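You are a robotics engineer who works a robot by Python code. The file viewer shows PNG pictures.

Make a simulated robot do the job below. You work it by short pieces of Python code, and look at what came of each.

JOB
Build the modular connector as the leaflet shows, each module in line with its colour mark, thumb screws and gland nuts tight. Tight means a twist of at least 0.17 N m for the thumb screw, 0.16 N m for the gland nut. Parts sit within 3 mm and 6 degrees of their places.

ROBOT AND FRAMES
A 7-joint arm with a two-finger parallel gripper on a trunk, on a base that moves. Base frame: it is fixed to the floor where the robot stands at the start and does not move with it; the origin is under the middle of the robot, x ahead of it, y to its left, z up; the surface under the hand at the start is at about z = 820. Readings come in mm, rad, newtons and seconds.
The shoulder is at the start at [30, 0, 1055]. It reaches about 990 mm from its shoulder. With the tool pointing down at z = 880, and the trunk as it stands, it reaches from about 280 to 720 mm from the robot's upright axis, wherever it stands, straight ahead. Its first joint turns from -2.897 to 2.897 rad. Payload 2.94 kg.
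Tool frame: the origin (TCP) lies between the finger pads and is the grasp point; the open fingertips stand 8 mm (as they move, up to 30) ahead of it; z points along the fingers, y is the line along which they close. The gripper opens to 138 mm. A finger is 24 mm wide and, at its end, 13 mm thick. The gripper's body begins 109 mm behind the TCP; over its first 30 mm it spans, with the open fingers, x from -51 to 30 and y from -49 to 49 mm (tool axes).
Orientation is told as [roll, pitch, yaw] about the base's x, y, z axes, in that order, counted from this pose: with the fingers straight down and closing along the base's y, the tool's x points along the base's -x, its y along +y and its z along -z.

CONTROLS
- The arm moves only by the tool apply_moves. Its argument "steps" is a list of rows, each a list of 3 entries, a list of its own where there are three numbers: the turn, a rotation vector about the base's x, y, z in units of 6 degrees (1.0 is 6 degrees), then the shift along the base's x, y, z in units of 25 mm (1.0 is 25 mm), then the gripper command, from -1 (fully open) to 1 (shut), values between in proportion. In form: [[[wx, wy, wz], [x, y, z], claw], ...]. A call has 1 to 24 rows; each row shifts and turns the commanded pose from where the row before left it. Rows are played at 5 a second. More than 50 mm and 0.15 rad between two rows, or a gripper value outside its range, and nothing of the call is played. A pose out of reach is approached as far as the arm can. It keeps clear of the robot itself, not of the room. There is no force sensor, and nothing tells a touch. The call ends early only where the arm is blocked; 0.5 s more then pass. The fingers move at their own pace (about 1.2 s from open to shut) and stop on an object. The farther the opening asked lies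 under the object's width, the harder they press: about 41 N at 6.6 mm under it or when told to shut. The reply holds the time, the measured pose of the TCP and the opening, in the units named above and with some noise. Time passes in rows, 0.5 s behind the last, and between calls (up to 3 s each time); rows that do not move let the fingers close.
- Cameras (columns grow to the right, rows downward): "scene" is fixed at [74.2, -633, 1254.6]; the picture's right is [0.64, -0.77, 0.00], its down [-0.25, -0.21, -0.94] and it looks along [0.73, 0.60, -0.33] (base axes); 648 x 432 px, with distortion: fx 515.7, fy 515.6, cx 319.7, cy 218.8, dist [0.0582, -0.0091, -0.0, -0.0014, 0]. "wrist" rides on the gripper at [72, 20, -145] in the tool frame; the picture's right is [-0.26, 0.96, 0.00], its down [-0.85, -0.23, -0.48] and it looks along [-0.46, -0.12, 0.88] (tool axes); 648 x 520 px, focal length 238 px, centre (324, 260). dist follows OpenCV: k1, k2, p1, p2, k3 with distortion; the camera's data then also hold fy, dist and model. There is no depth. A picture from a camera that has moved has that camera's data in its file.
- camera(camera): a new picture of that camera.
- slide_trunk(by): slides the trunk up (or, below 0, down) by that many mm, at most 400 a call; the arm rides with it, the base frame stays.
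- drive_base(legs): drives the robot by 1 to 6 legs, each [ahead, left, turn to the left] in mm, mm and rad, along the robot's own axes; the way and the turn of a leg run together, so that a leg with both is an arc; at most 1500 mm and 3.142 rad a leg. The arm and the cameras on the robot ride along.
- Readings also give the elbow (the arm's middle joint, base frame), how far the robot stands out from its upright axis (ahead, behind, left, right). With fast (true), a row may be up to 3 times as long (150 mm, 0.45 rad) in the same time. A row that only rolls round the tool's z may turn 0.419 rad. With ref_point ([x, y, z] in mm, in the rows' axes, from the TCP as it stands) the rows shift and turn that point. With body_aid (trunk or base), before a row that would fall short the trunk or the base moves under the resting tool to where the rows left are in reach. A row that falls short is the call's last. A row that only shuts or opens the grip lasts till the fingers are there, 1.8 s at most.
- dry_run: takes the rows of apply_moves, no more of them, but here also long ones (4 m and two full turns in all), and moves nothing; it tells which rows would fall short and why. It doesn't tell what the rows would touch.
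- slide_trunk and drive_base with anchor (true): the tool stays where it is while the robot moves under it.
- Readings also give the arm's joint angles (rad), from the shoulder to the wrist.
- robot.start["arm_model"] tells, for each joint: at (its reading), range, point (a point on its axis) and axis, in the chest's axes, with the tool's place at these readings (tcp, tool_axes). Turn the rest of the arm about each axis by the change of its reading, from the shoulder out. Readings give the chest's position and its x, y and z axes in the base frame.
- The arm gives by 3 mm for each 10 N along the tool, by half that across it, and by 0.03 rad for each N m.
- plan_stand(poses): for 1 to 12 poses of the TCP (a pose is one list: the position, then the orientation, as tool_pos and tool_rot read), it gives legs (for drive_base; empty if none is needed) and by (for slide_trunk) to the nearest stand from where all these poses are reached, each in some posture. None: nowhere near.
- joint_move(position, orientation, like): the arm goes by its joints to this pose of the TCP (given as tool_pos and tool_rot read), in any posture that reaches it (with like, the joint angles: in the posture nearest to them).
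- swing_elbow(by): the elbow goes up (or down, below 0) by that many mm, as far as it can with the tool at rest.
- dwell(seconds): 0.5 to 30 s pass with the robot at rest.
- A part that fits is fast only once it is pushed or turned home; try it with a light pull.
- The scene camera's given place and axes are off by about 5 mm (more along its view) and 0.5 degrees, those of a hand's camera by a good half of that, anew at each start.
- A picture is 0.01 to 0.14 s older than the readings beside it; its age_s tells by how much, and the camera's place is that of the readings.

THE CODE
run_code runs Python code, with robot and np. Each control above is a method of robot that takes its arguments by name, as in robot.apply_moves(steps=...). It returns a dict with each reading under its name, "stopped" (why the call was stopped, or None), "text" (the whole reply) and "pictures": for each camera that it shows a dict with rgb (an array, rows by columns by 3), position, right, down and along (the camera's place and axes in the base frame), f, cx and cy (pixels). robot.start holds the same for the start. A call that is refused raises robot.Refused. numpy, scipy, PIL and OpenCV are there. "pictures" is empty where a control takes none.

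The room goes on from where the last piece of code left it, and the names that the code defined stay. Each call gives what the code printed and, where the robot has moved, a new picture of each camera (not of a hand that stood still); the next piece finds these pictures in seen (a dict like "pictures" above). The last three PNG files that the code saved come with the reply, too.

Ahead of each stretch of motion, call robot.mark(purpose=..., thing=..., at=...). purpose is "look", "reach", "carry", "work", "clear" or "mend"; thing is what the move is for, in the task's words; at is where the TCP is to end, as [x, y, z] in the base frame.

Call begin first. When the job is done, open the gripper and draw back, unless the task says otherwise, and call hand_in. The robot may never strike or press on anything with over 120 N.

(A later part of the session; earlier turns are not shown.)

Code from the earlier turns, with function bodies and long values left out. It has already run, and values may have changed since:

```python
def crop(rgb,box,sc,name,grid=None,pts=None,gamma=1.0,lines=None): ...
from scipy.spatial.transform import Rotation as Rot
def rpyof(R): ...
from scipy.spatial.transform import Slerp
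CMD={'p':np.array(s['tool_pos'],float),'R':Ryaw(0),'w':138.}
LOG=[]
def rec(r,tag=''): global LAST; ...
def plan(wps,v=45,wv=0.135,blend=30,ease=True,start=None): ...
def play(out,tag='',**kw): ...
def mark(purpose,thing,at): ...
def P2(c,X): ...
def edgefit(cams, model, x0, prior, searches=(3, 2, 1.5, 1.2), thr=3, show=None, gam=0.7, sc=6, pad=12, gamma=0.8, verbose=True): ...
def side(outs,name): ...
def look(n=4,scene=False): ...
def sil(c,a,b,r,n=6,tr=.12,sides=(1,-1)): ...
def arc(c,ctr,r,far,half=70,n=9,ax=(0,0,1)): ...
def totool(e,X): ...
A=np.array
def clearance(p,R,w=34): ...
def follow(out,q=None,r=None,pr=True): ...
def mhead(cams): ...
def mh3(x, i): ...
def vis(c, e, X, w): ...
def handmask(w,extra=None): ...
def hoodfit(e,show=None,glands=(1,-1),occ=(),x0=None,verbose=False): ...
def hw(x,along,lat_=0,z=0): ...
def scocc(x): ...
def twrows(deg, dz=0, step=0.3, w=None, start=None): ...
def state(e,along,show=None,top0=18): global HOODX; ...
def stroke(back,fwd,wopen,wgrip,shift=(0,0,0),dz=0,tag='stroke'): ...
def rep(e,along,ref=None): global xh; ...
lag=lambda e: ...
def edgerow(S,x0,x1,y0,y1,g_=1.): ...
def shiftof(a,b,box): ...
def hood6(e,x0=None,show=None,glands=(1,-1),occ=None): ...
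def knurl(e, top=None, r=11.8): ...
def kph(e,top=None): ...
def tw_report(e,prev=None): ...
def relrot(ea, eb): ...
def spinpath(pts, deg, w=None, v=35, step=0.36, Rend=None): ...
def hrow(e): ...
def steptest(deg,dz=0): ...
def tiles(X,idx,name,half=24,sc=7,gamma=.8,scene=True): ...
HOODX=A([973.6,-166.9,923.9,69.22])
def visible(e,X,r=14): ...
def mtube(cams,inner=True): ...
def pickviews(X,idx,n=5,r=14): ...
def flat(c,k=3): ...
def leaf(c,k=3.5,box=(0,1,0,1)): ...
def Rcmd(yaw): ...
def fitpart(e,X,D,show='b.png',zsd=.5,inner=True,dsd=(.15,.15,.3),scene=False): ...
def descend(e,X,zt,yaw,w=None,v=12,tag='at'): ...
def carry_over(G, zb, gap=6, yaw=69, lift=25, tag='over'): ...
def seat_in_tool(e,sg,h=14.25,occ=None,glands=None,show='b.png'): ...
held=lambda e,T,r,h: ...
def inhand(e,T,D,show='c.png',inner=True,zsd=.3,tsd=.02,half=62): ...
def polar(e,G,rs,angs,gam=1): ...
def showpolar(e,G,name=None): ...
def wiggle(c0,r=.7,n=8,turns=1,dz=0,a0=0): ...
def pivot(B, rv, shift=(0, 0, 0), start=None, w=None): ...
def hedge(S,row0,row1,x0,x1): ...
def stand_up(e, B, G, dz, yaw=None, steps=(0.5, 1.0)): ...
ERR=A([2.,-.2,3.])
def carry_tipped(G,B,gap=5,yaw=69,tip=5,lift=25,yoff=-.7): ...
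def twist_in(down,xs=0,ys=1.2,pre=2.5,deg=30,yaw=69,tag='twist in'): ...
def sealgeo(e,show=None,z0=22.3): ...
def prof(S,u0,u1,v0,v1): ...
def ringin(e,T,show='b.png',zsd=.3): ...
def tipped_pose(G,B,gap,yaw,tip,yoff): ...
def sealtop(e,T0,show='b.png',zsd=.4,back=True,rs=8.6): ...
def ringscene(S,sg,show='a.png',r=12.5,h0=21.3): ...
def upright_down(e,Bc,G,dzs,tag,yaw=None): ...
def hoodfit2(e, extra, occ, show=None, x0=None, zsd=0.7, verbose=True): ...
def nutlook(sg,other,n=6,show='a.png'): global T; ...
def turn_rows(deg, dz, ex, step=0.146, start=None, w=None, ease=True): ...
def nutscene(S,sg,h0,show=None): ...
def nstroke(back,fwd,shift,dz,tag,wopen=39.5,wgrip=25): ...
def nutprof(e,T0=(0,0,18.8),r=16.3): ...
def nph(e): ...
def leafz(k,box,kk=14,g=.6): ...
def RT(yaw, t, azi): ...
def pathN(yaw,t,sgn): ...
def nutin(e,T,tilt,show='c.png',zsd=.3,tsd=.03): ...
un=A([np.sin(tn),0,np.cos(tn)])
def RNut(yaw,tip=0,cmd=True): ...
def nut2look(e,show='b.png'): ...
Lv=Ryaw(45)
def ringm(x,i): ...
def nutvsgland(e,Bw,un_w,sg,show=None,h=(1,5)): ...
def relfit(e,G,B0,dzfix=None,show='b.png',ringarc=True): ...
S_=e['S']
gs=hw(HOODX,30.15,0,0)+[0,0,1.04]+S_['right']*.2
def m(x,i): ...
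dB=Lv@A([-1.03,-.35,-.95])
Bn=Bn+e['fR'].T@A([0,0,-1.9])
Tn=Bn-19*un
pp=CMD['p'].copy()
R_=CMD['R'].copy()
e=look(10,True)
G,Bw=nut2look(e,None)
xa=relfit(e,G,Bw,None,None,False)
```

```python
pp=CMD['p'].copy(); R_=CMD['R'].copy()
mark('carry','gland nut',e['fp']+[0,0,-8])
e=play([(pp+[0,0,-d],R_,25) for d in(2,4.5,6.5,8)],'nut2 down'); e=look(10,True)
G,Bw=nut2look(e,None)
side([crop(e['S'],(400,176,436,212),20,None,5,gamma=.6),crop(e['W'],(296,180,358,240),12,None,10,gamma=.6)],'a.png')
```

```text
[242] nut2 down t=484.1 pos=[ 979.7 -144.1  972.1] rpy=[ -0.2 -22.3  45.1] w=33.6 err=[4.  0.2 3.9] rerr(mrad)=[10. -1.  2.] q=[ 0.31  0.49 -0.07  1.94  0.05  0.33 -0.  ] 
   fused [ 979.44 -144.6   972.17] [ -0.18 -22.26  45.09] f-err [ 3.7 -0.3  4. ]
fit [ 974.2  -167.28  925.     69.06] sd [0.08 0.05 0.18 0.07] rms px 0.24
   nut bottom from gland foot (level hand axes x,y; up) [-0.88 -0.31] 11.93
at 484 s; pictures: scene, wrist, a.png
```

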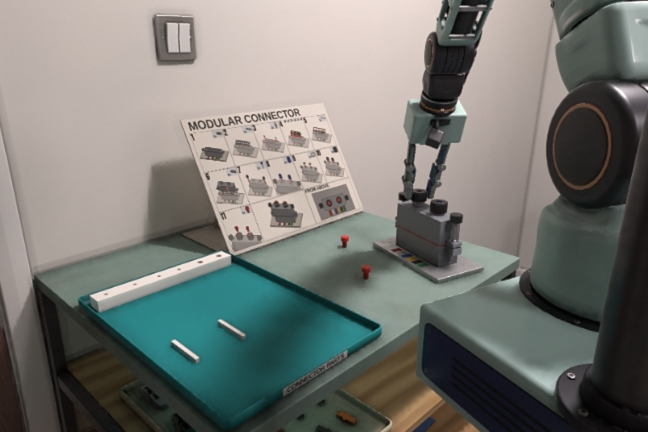

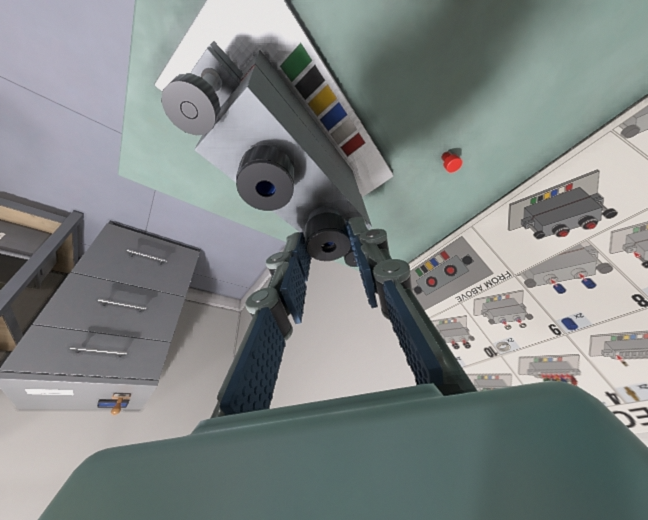

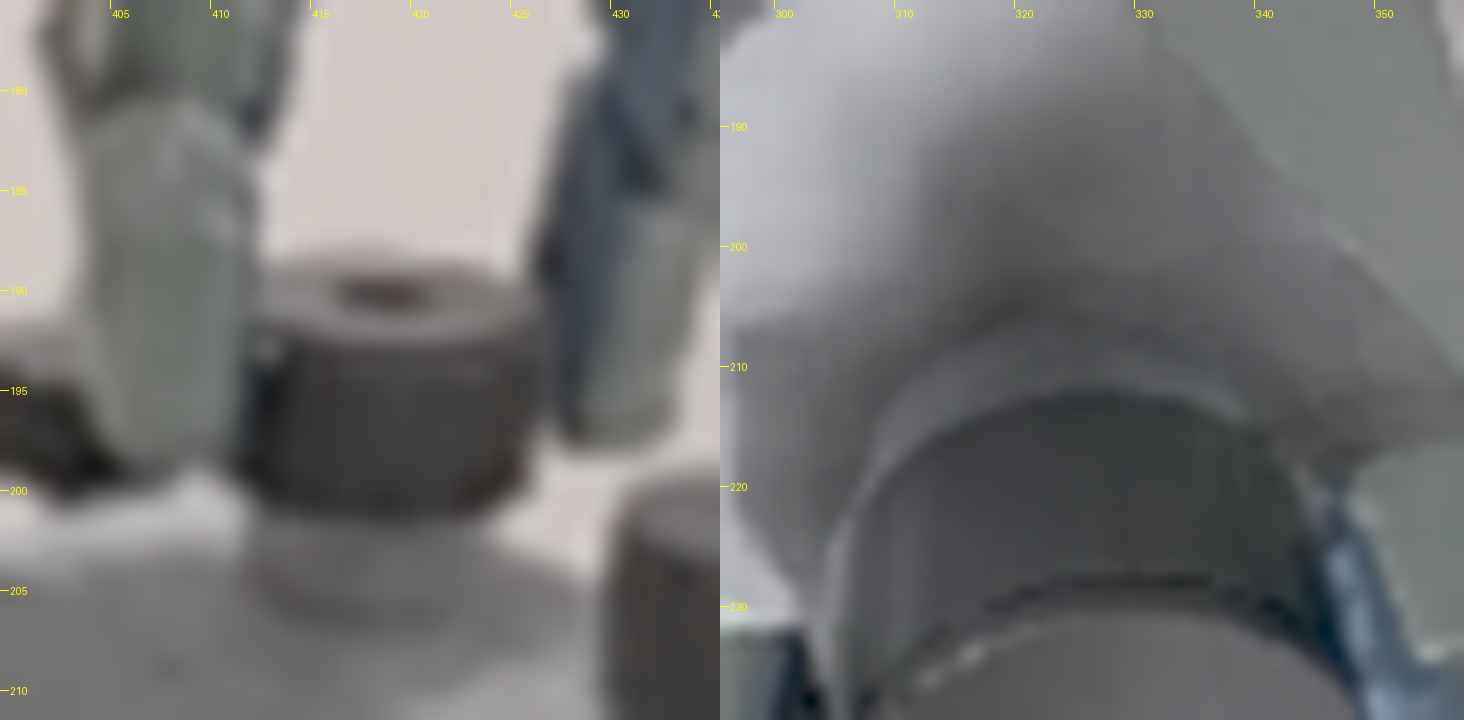

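```python
pp=CMD['p'].copy(); R_=CMD['R'].copy()
mark('work','gland nut',[983.8,-138.4,972.7])
q=pp+[0.6,0,-2.6]
play([(q,R_,25),(q,R_,41)],'nut2 set')
pv=A([981.3,-138.5,969.2]); Rv=Rcmd(55); s_=Slerp([0,1],Rot.from_matrix([R_,Rv]))
Tc=A([0,0,19.]); a0=q+R_@Tc; a1=pv+Rv@Tc; o=[]
for s in(.22,.55,.85,1.):
    Rk=s_(s).as_matrix(); o.append((a0+(a1-a0)*s+[0,0,1.5*np.sin(np.pi*s)]-Rk@Tc,Rk,41))
o+=twrows(-158,0,.40,start=dict(p=pv,R=Rv,w=40))
e=play(o,'nut2 upright'); T=A([0,0,19.])
OTH2=[(-30.15,25.4,5.42)]
def nutlook2(n=6,show='a.png'):
    global T
    e=look(n,True); x_,N_,F_,rows,pr=nutprof(e,(0,0,T[2])); T=x_; print('   nut top in tool',x_.round(2),'ridge',round(nph(e),1))
    if show: side([crop(e['S'],(395,172,450,214),16,None,10,gamma=.6),crop(e['W'],(296,200,360,272),9,None,10,gamma=.6)],show)
    return e
e=nutlook2(); print(nutscene(e['S'],1,30))
```

```text
[243] nut2 set t=484.7 pos=[ 977.5 -144.3  969.8] rpy=[ -0.2 -22.3  45.1] w=40.6 err=[1.2 0.  4.2] rerr(mrad)=[10. -1.  2.] q=[ 0.31  0.49 -0.07  1.94  0.05  0.32 -0.  ] 
[244] nut2 upright t=487.6 pos=[ 983.2 -138.7  973.6] rpy=[   0.7   -0.2 -146.8] w=40.6 err=[ 1.9 -0.2  4.4] rerr(mrad)=[-10.  -1.  -0.] q=[ 0.77  0.79  0.62  1.47 -0.51  1.05 -2.56] 
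   fused [ 983.08 -138.    973.22] [   0.74   -0.27 -146.78] f-err [1.8 0.5 4. ]
   nut top in tool [-0.84  0.51 19.02] ridge 13.7
29.54661301470992
at 488 s; pictures: scene, wrist, a.png
```

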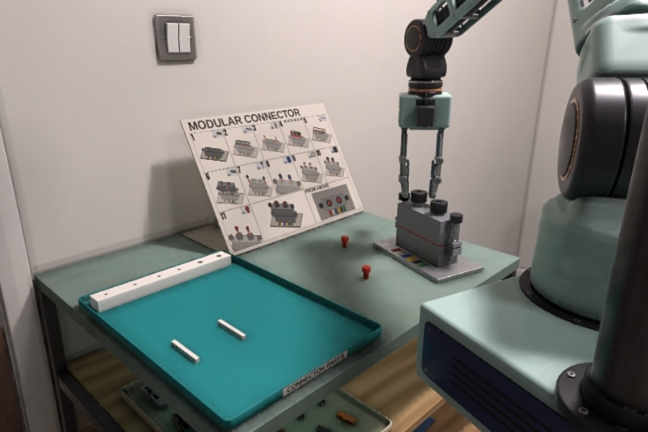

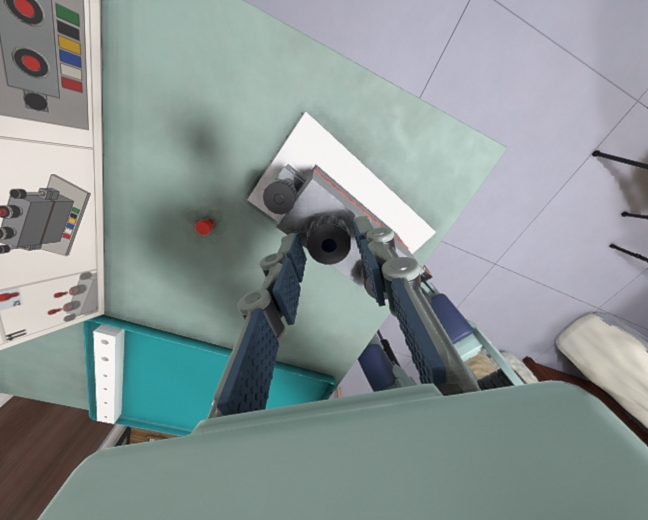

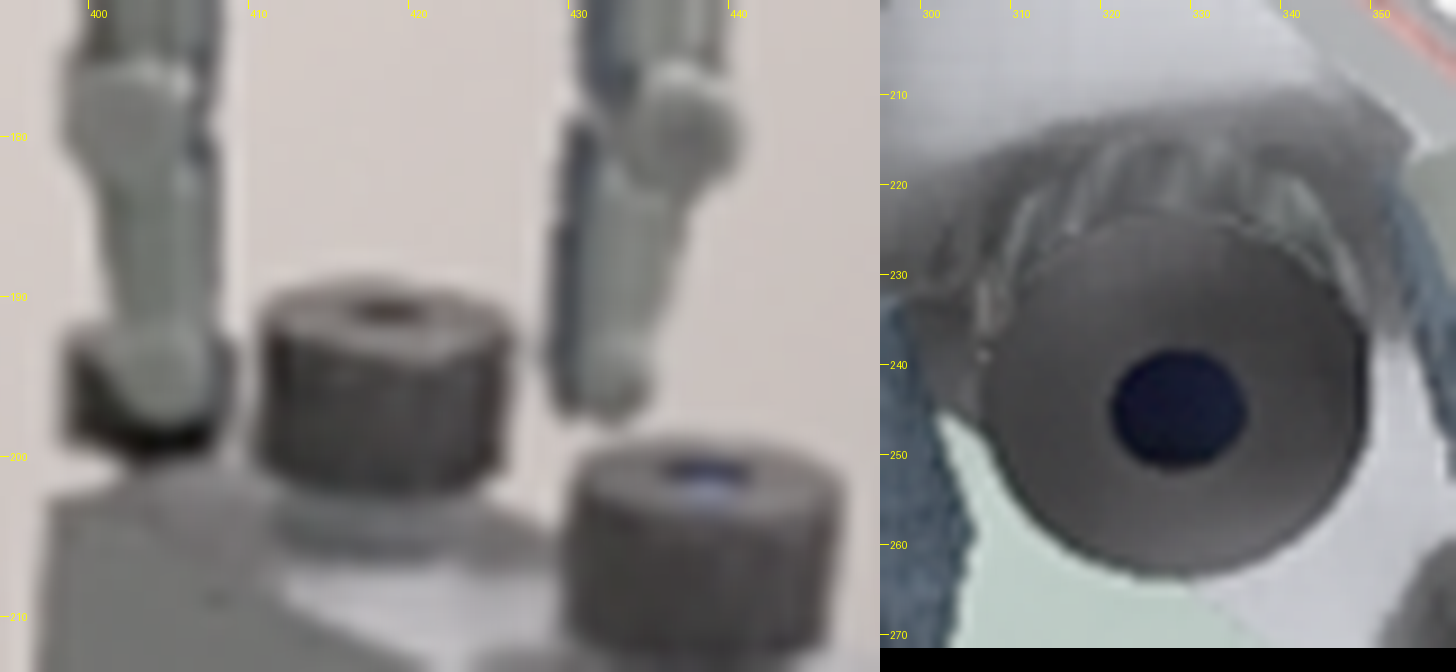

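```python
mark('work','gland nut',[983.3,-138.3,971.5])
pp=CMD['p'].copy(); R_=CMD['R'].copy(); q=pp+R_@A([-.2,.4,0])
o=[(q,R_,29),(q+[0,0,-2],R_,29)]; o+=twrows(346,1.2,.36,w=29,start=dict(p=o[-1][0],R=R_,w=29))
e=play(o,'nut2 1'); e=nutlook2(); print(nutscene(e['S'],1,28.2), shiftof(LOG[244]['S'],e['S'],(388,225,470,272)), shiftof(LOG[244]['S'],e['S'],(415,186,422,195)))
```

```text
[245] nut2 1 t=492.2 pos=[ 983.3 -137.5  972.2] rpy=[   0.4   -0.3 -132.5] w=33.2 err=[1.9 1.4 6.2] rerr(mrad)=[-6.  2.  5.] q=[-0.1   0.84 -0.75  1.47  0.61  1.08  2.73] 
   fused [ 983.74 -137.2   971.21] [   0.41   -0.4  -132.52] f-err [2.4 1.7 5.2]
   nut top in tool [-1.03  0.15 19.04] ridge 12.8
28.23994623729634 [-0.   -0.01] [0.04 0.69]
at 492 s; pictures: scene, wrist, a.png
```

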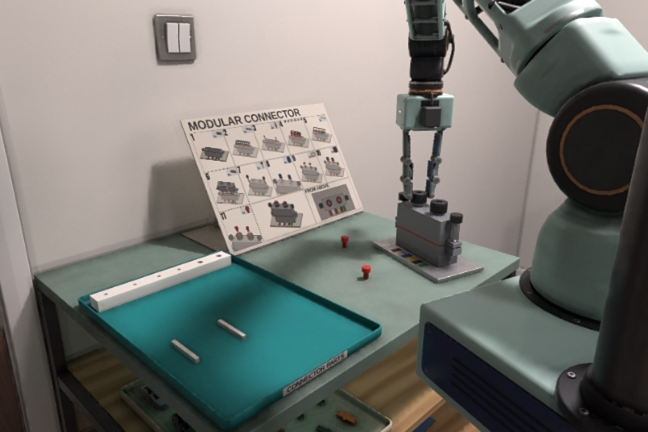

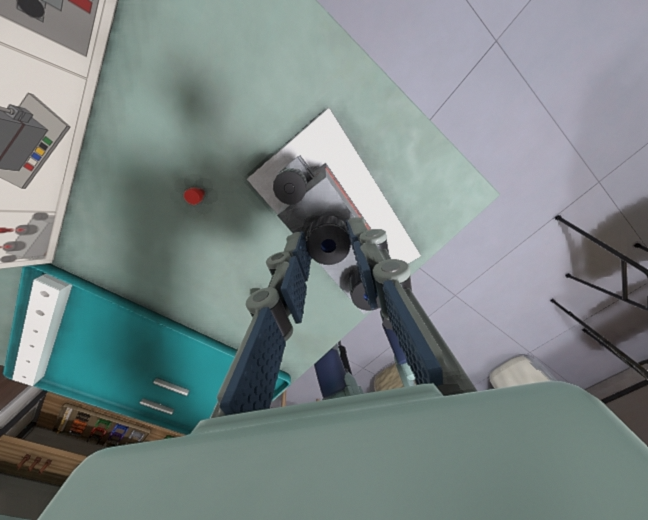

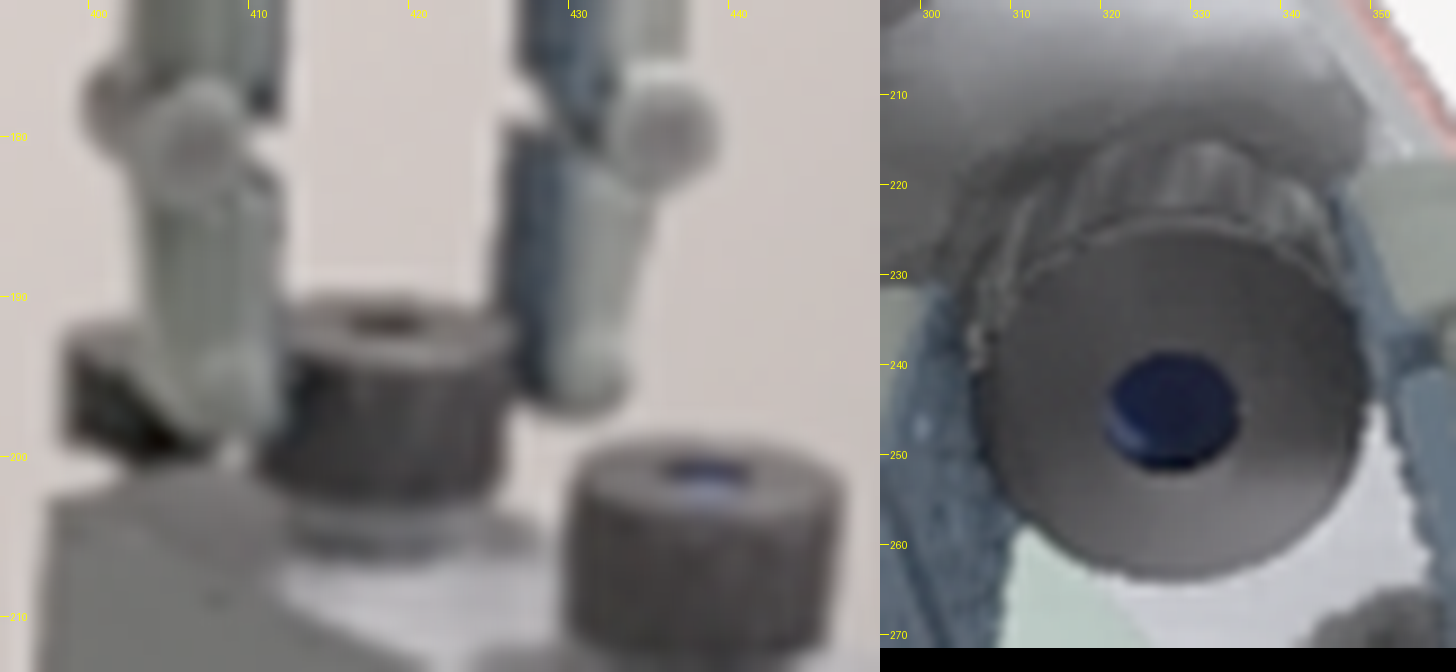

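```python
mark('work','gland nut',[983.3,-138.3,970])
e=nstroke(346,346,[0,0,1.2],1.5,'nut2 2',wgrip=29.5); e=nutlook2()
print(nutscene(e['S'],1,26.9), shiftof(LOG[244]['S'],e['S'],(388,225,470,272)), shiftof(LOG[245]['S'],e['S'],(415,187,422,196)))
```

```text
[246] nut2 2 back t=496.4 pos=[ 984.5 -139.4  970.4] rpy=[   0.7   -0.3 -146.6] w=39.1 err=[ 3.1 -0.5  3.2] rerr(mrad)=[-10.   1.   4.] q=[ 0.77  0.8   0.62  1.47 -0.51  1.05 -2.57] 
[247] nut2 2 turn t=500.8 pos=[ 985.3 -138.2  969.5] rpy=[   0.4   -0.5 -132.7] w=33.9 err=[3.9 0.8 3.8] rerr(mrad)=[-8.  3.  1.] q=[-0.09  0.84 -0.73  1.47  0.59  1.07  2.74] 
   fused [ 984.82 -137.79  968.82] [   0.42   -0.5  -132.65] f-err [3.5 1.2 3.1]
   nut top in tool [-2.04  0.01 19.05] ridge -1.9
27.316801102748908 [ 0.   -0.01] [0.01 0.69]
at 501 s; pictures: scene, wrist, a.png
```

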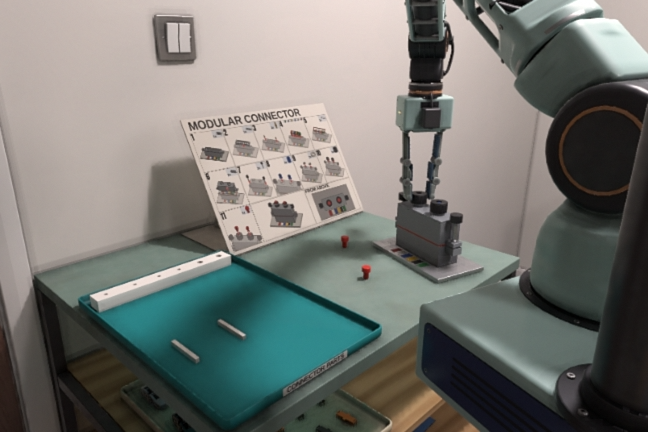

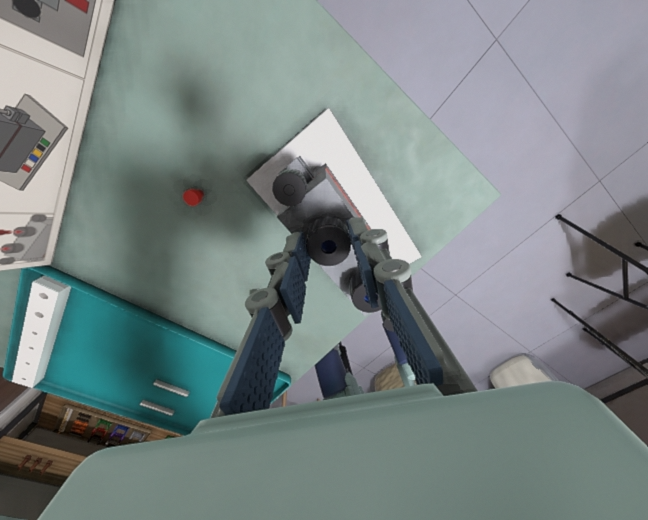

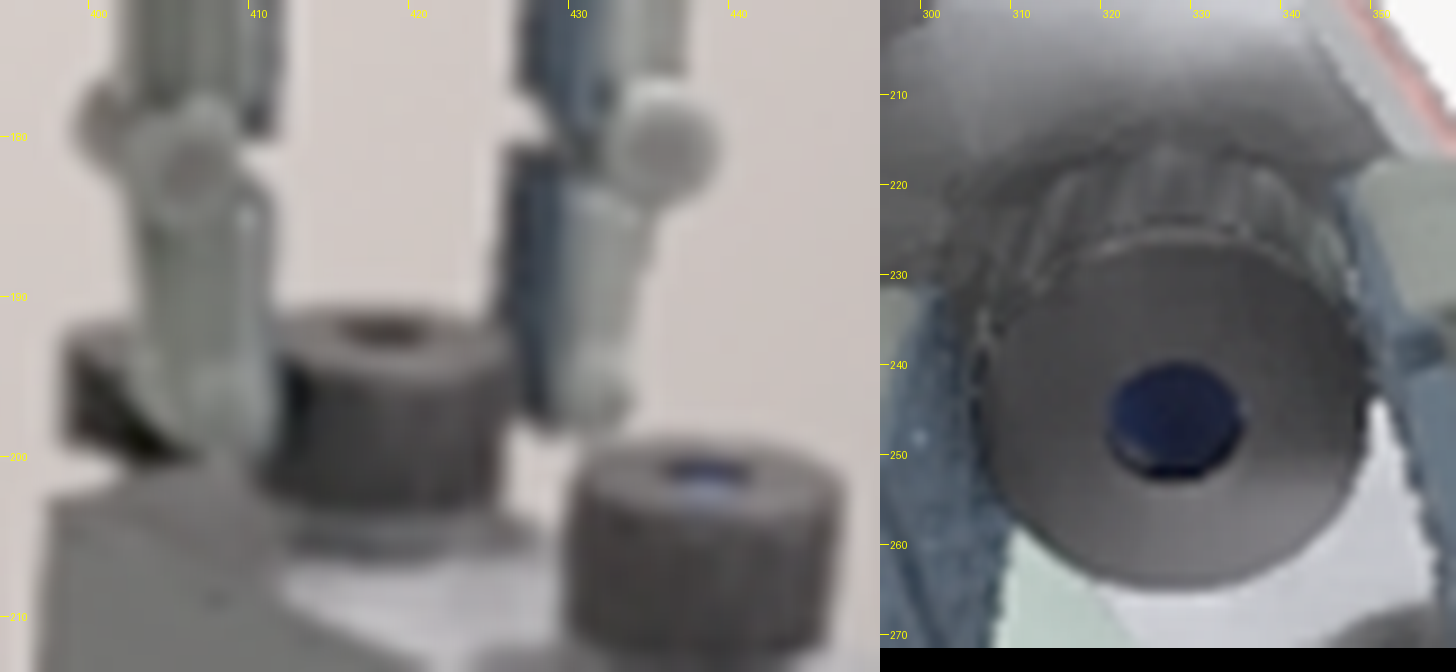

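```python
mark('work','gland nut',[983.3,-138.3,968.6])
sh=CMD['R']@A([-.6,0,0]); sh[2]=1.0
e=nstroke(350,350,sh,1.5,'nut2 3',wgrip=29.5); e=nutlook2()
print(shiftof(LOG[244]['S'],e['S'],(388,225,470,272)), shiftof(LOG[247]['S'],e['S'],(415,187,422,196)))
```

```text
[248] nut2 3 back t=505.4 pos=[ 983.2 -139.3  970.4] rpy=[   0.9   -0.4 -142.4] w=39.3 err=[2.2 0.1 3.7] rerr(mrad)=[-13.  -1.   7.] q=[ 0.77  0.8   0.62  1.47 -0.52  1.05 -2.63] 
[249] nut2 3 turn t=509.9 pos=[ 982.4 -139.6  968.7] rpy=[   0.5   -0.6 -132.9] w=32.5 err=[ 1.4 -0.2  3.5] rerr(mrad)=[-10.   3.  -3.] q=[-0.1   0.84 -0.74  1.47  0.6   1.07  2.74] 
   fused [ 982.58 -139.04  968.29] [   0.52   -0.58 -132.86] f-err [1.6 0.4 3.1]
   nut top in tool [-0.68  0.13 19.06] ridge 10.6
[-0.  0.] [-0.04  0.66]
at 510 s; pictures: scene, wrist, a.png
```

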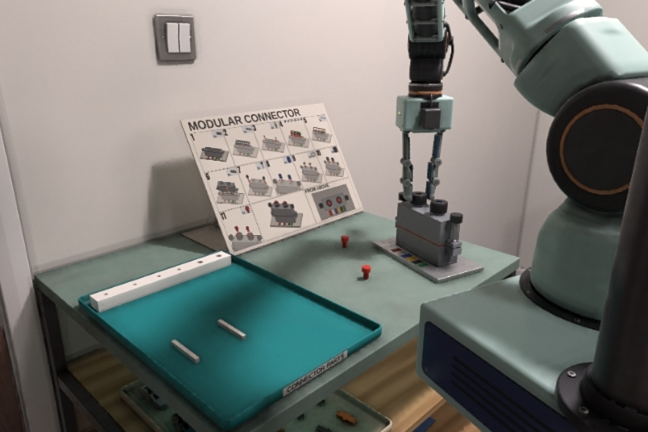

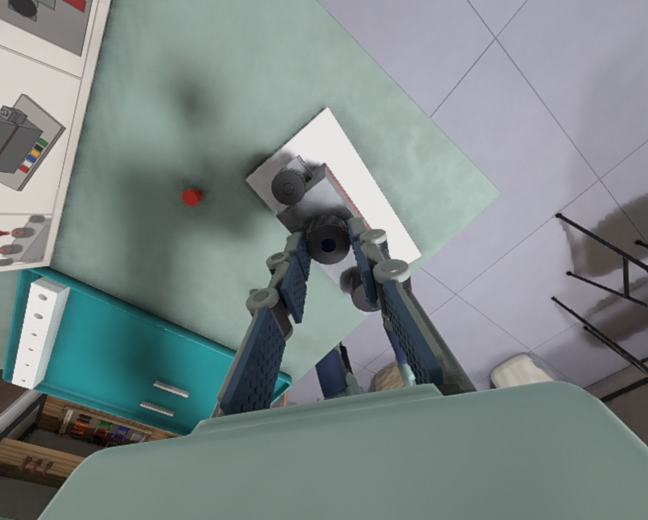

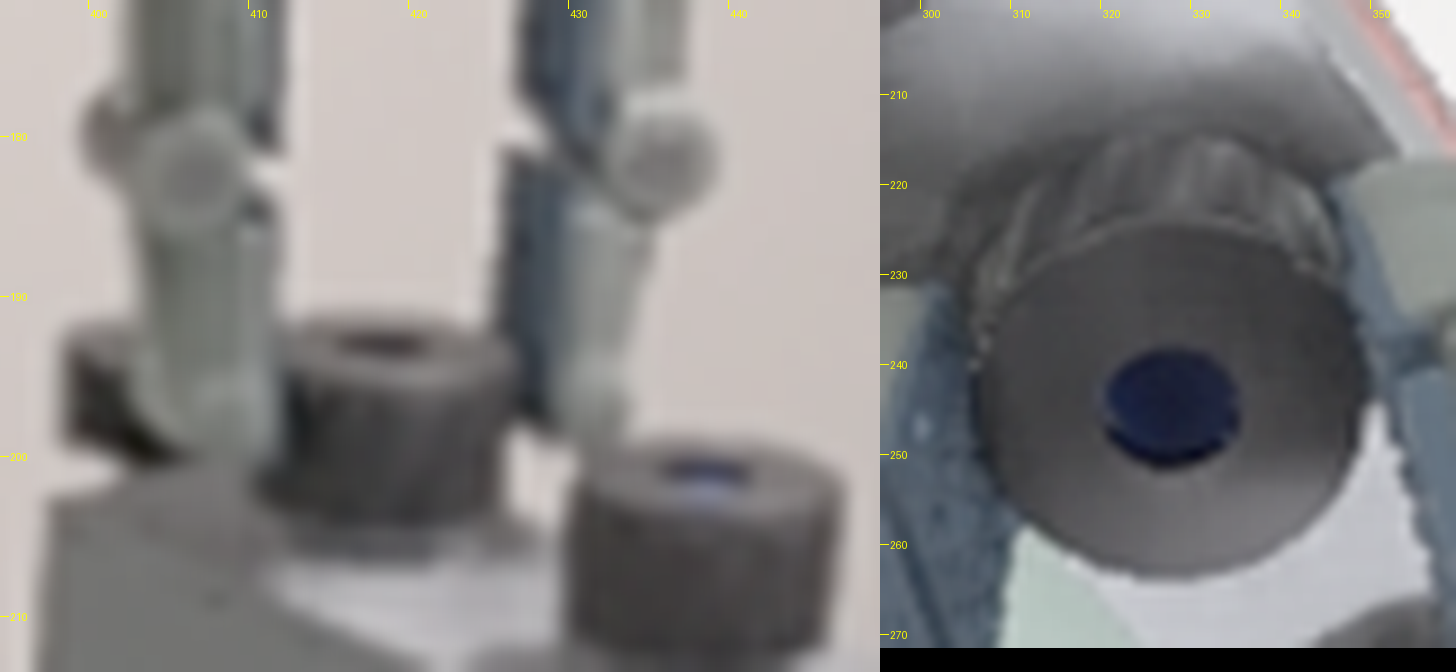

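```python
mark('work','gland nut',[983,-138.6,968.3])
e=nstroke(125,110,[0,0,0.],0.4,'nut2 4',wgrip=29.5); e=nutlook2(8)
print(shiftof(LOG[244]['S'],e['S'],(388,225,470,272)), shiftof(LOG[249]['S'],e['S'],(416,188,422,196)))
```

```text
[250] nut2 4 back t=512.2 pos=[ 981.9 -139.8  968.2] rpy=[ 0.3 -0.4 -7.6] w=38.9 err=[ 0.9 -0.4  3. ] rerr(mrad)=[ 8. -5.  3.] q=[ 0.2   0.71 -0.25  1.5   0.2   0.94  0.81] 
[251] nut2 4 turn t=514.6 pos=[ 983.2 -138.5  968.3] rpy=[   0.6   -0.3 -117.5] w=33.5 err=[2.2 0.9 3.5] rerr(mrad)=[-7. -3.  6.] q=[-0.07  0.82 -0.69  1.48  0.56  1.04  2.5 ] 
   fused [ 982.92 -137.71  967.56] [   0.53   -0.37 -117.39] f-err [2.  1.7 2.8]
   nut top in tool [-1.42 -0.04 19.06] ridge 13.8
[ 0. -0.] [0.23 0.05]
at 515 s; pictures: scene, wrist, a.png
```

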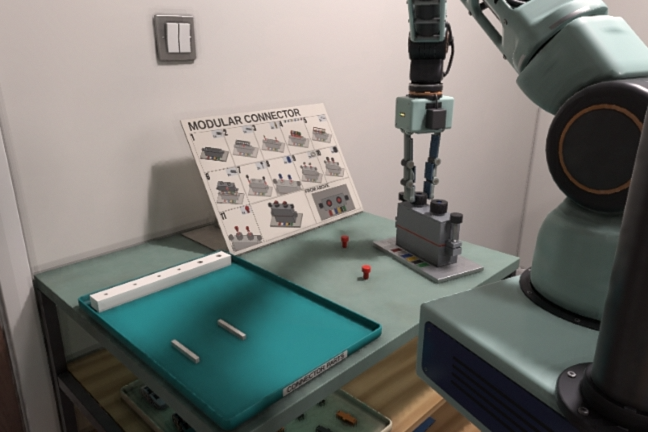

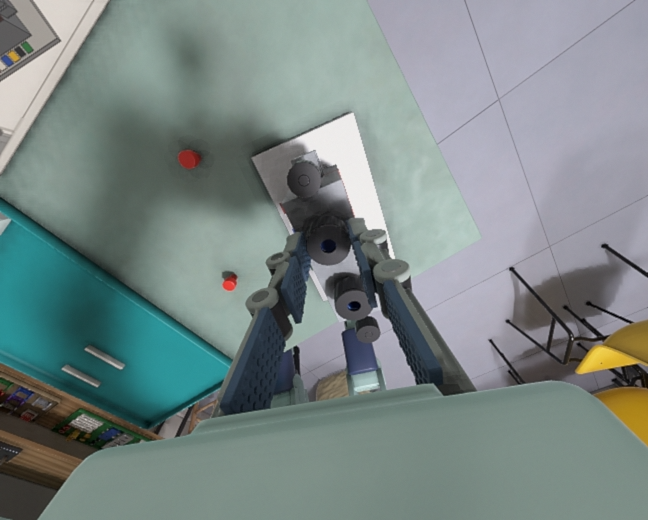

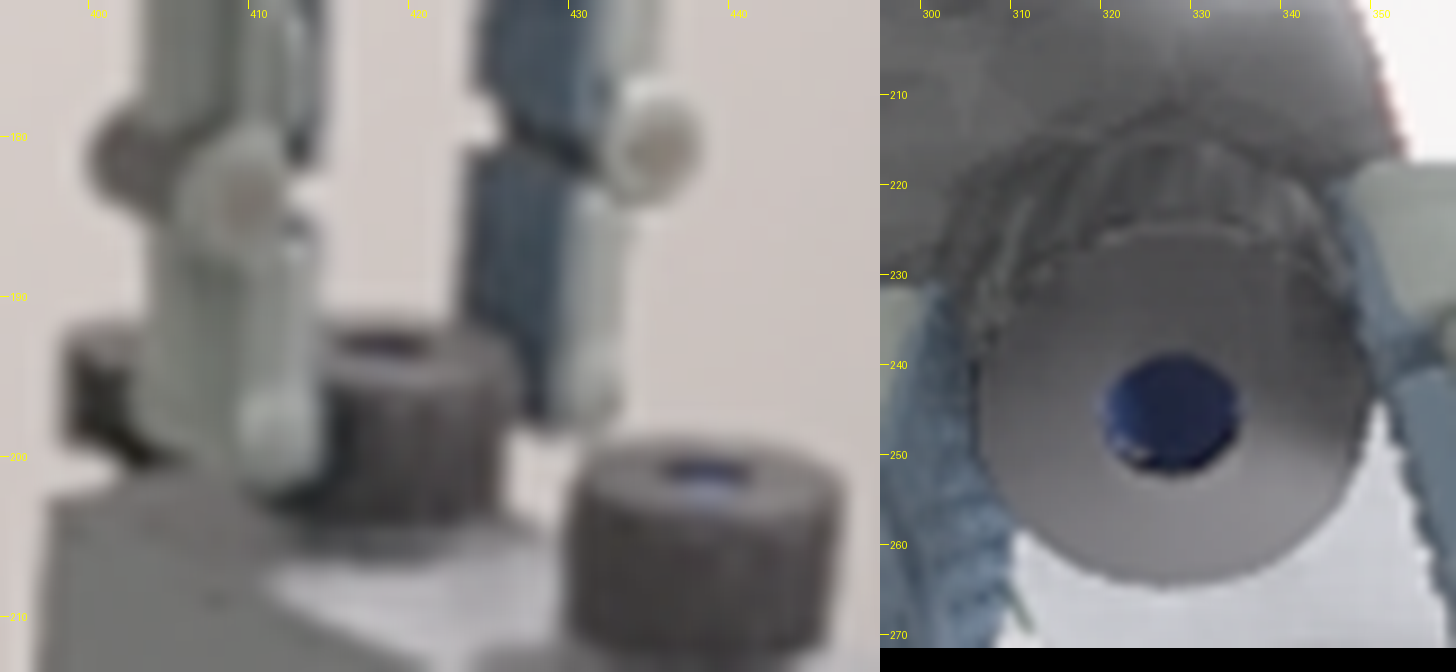

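```python
mark('work','gland nut',[983,-138.3,967.6])
e0=LAST
e=play([(CMD['p'].copy(),CMD['R'].copy(),26.4)]+twrows(10,0,.09,w=26.4),'nut2 test'); e=nutlook2(8)
print('ridge phase',nph(e0),nph(e),'top',shiftof(e0['S'],e['S'],(416,188,422,196)),'base',shiftof(e0['S'],e['S'],(388,225,470,272)),'yaw',np.degrees(rpyof(e['fR'])[2]-rpyof(e0['fR'])[2]))
```

```text
[252] nut2 test t=515.9 pos=[ 983.  -138.7  968.3] rpy=[   0.4   -0.5 -127.2] w=34.0 err=[2.  0.7 3.5] rerr(mrad)=[-8.  2. 10.] q=[-0.09  0.84 -0.72  1.48  0.58  1.06  2.65] 
   fused [ 983.53 -138.47  967.48] [   0.46   -0.41 -127.16] f-err [2.6 0.9 2.7]
   nut top in tool [-1.07  0.01 19.06] ridge -6.2
ridge phase 13.818377932784768 -6.230887212716859 top [-0.05  0.04] base [-0.01 -0.  ] yaw -9.776503620963549
at 516 s; pictures: scene, wrist, a.png
```

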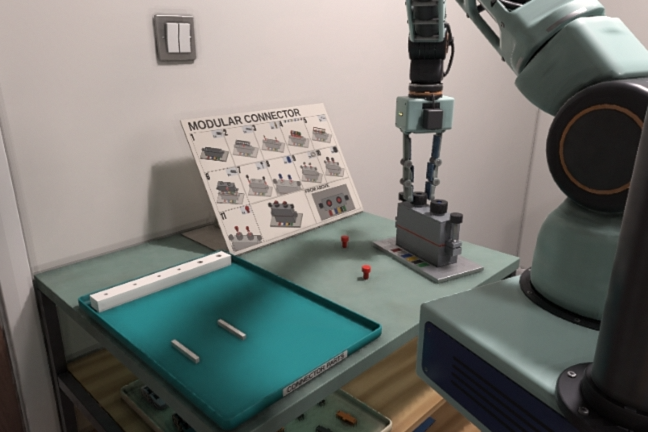

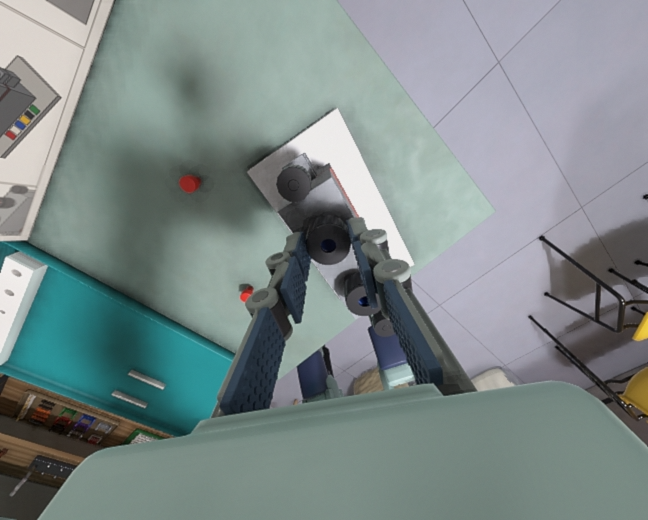

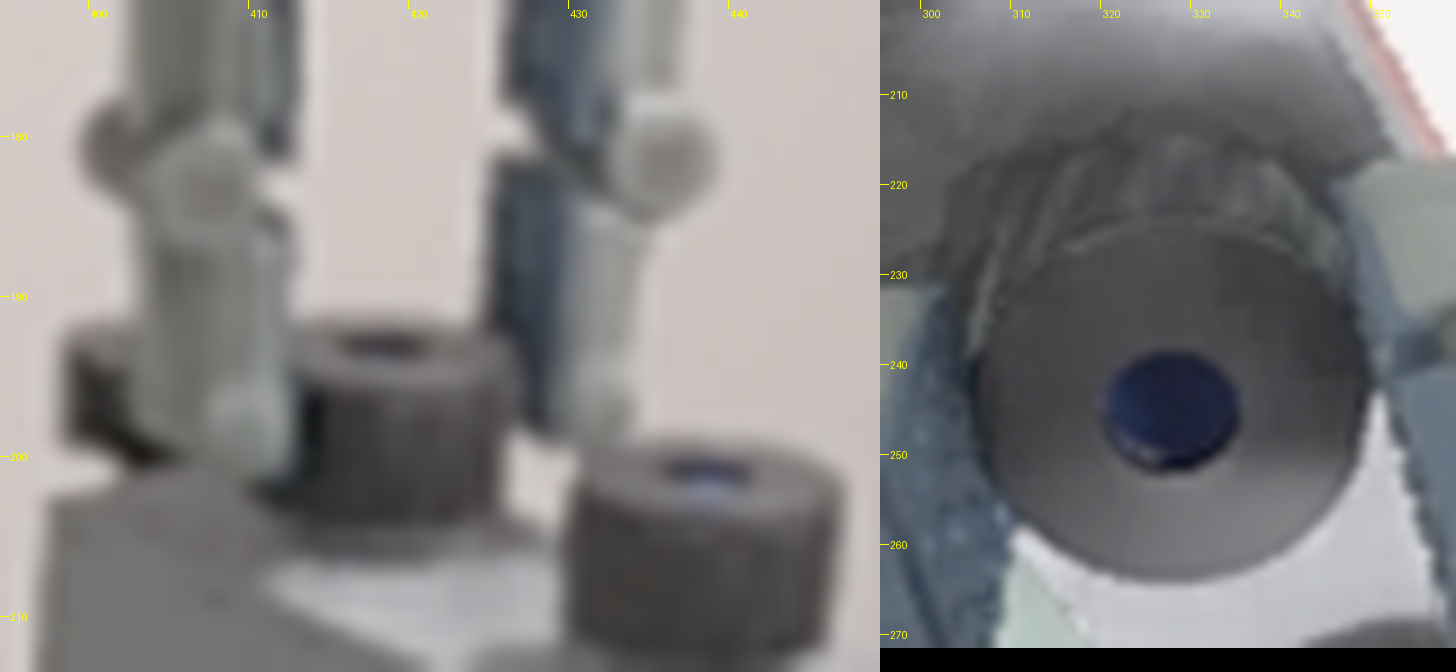

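```python
def mplug(cams):
    def m(x,i):
        c=cams[i]; t=A(x[:3]); b=t-[0,0,x[4]]; f=t-[0,0,x[6]]
        L=[arc(c,t,x[3],True,85,11),arc(c,b,x[3],False,70,9)]
        v=c['position']-t; el=np.degrees(np.arctan2(v[2],np.hypot(v[0],v[1])))
        if el<66: L+=[arc(c,f,x[5],False,70,9)]
        if el<55: L+=sil(c,f+[0,0,.5],f+[0,0,6],x[5],4)+sil(c,t,b,x[3],4)
        return L
    return m
PL={}
for nm,X,ks in(('plug2',[911.1,-7.8,844.4],[200,201,207,208,214,215,234,238]),('plug1',[815.1,-131.1,845],[207,208,210,212,221,228,251])):
    cams=[LOG[k]['c'] for k in ks]
    PL[nm]=edgefit(cams,mplug(cams),np.r_[X,8.1,9.5,4.9,24.3],[3,3,2,1,2,1,2],show='a.png' if nm=='plug2' else 'b.png',sc=6,pad=6,searches=(2.5,1.5,1.2))
```

```text
fit [910.92  -8.12 845.2    8.13   8.09   4.33  22.78] sd [0.05 0.06 0.11 0.05 0.16 0.06 0.15] rms px 0.44
fit [ 815.07 -130.56  844.92    8.1     8.75    4.48   22.43] sd [0.05 0.04 0.2  0.07 0.37 0.1  0.35] rms px 0.42
at 516 s; pictures: a.png, b.png
```

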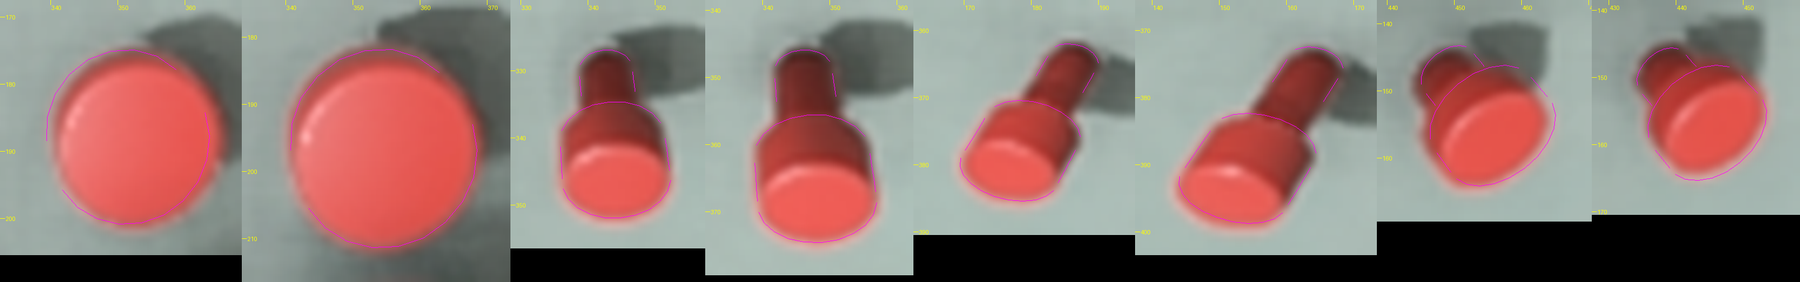

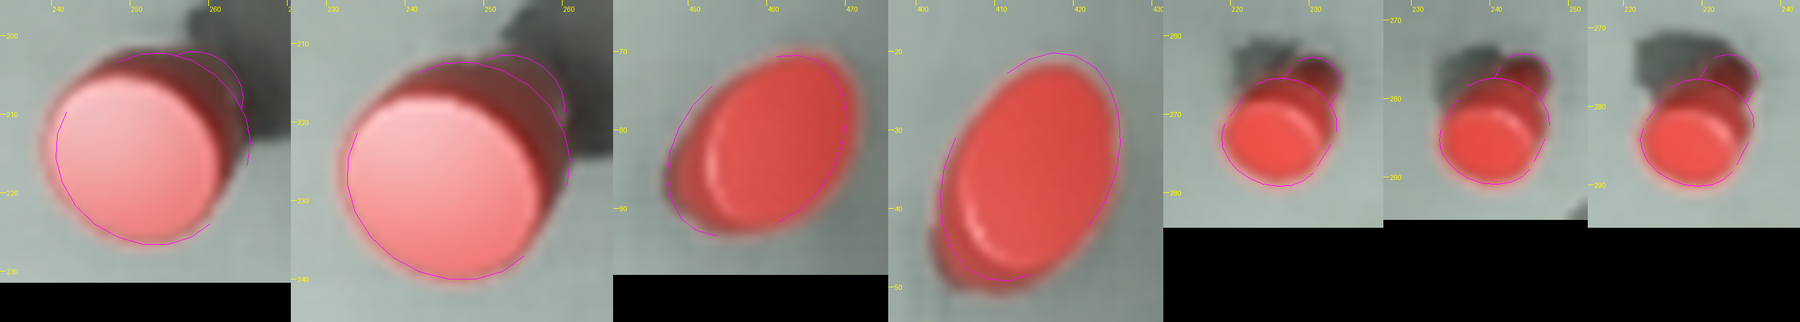

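```python
PLUG=[8.1,8.8,4.7,24.2]; YP=-105
pp=CMD['p'].copy(); R_=CMD['R'].copy()
X=A([910.9,-8.1,844.8]); tgt=A([X[0],X[1],887])-ERR
wps=[(pp+[0,1,24],Rcmd(-125),39.5,22),([950,-75,988],Rcmd(-115),32),([tgt[0]+6,tgt[1]-12,935],Rcmd(YP),25),(tgt+[0,0,18],None,24),(tgt,None,24,22)]
out=plan(wps); Q=follow(out,pr=False); print(len(out),Q[-1].round(2),A([clearance(a,b,c) for a,b,c in out]).min(0),clearance(tgt-[0,0,22],Rcmd(YP),24))
mark('clear','gland nut',[983,-138,992])
play([(pp,R_,39.5)],'rel nut2')
mark('reach','red plug',tgt+ERR)
e=play(out,'above plug2'); e=look(6,True)
def plugfit(e,X,show='b.png',zsd=.4):
    c=e['c']
    m=lambda x,i:[arc(c,A(x),8.1,True,80,13),arc(c,A(x),7.9,False,70,11),arc(c,A(x)-[0,0,8.8],8.1,False,65,11)]
    x=edgefit([c],m,X,[3,3,zsd],show=show,sc=8,pad=10); print(totool(e,x).round(2)); return x
x=plugfit(e,X)
side([crop(e['S'],(395,180,465,225),14,None,10,gamma=.8)],'a.png')
```

```text
8 [-0.17  1.07 -0.57  1.2   0.58  1.03  2.56  0.  ] [228. 999. 108.  33.] [228. 999. 105.  11.]
[253] rel nut2 t=516.4 pos=[ 983.  -138.6  968.4] rpy=[   0.5   -0.3 -127.6] w=39.4 err=[2.  0.8 3.6] rerr(mrad)=[-6. -0.  3.] q=[-0.09  0.84 -0.72  1.48  0.59  1.06  2.66] 
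[254] above plug2 t=518.5 pos=[910.6  -8.  886.7] rpy=[   0.4   -0.5 -104.5] w=23.9 err=[ 1.7 -0.1  2.7] rerr(mrad)=[-7. -1.  5.] q=[-0.16  1.08 -0.57  1.18  0.57  1.05  2.57] 
   fused [910.47  -7.07 886.02] [   0.55   -0.53 -104.51] f-err [1.6 0.8 2. ]
fit [911.89  -7.72 845.06] sd [0.14 0.21 0.49] rms px 0.46
[ 0.1   1.15 40.98]
at 518 s; pictures: scene, wrist, b.png, a.png
```

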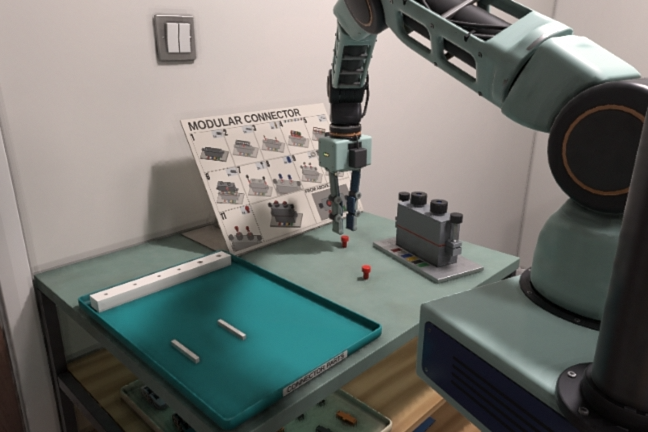

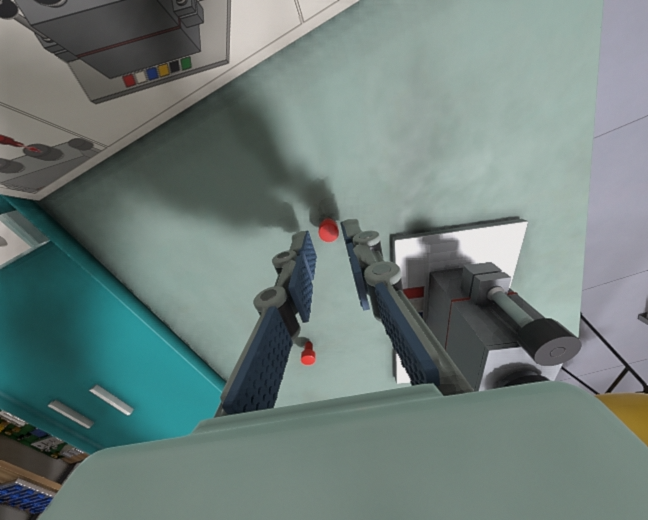

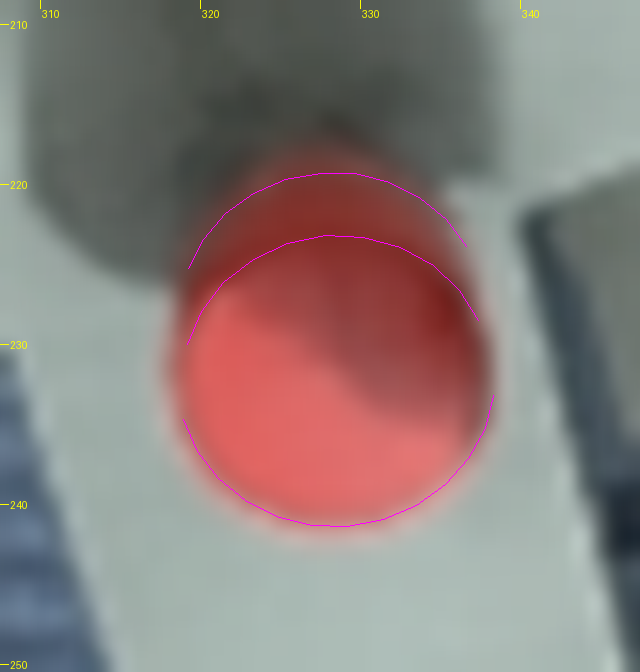

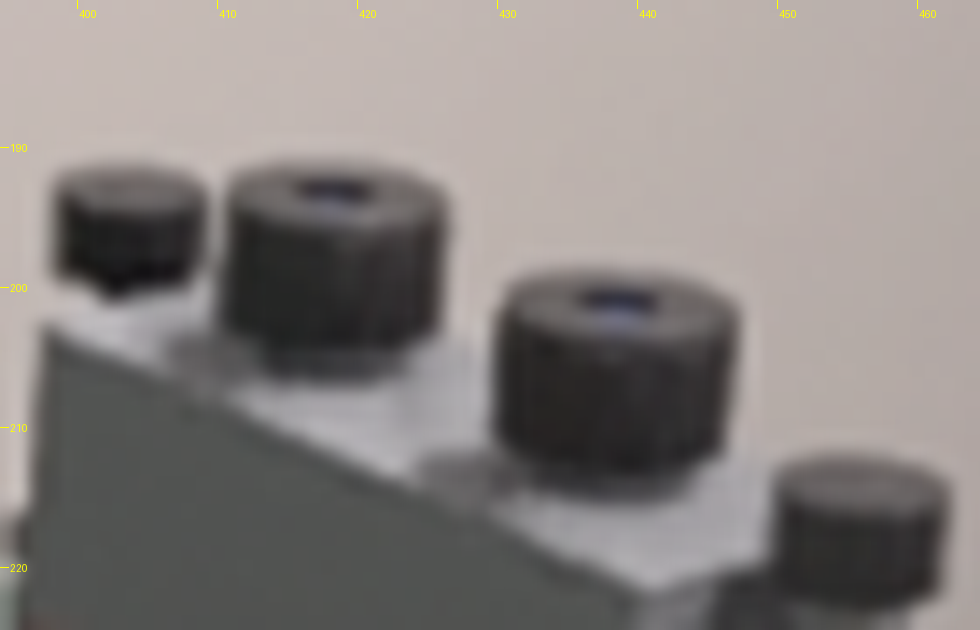

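```python
X=x.copy(); mark('reach','red plug',X+[0,0,20.2])
e=descend(e,X,20.2,YP,w=24); e=look(6,True); x=plugfit(e,X)
u=P2(e['S'],A([X]))[0]; side([crop(e['S'],(u[0]-22,u[1]-20,u[0]+22,u[1]+18),16,None,10,gamma=.6)],'a.png')
```

```text
[255] at t=519.5 pos=[912.2  -7.9 866.3] rpy=[   0.    -0.2 -105. ] w=23.9 err=[1.9 0.7 3.1] rerr(mrad)=[-11.  -3.   5.] q=[-0.15  1.11 -0.56  1.17  0.59  1.02  2.56] 
   fused [912.25  -7.08 865.75] [   0.09   -0.19 -105.  ] f-err [1.9 1.5 2.5]
fit [910.56  -7.84 845.2 ] sd [0.13 0.18 0.4 ] rms px 0.31
[-1.11 -1.47 20.55]
at 520 s; pictures: scene, wrist, b.png, a.png
```

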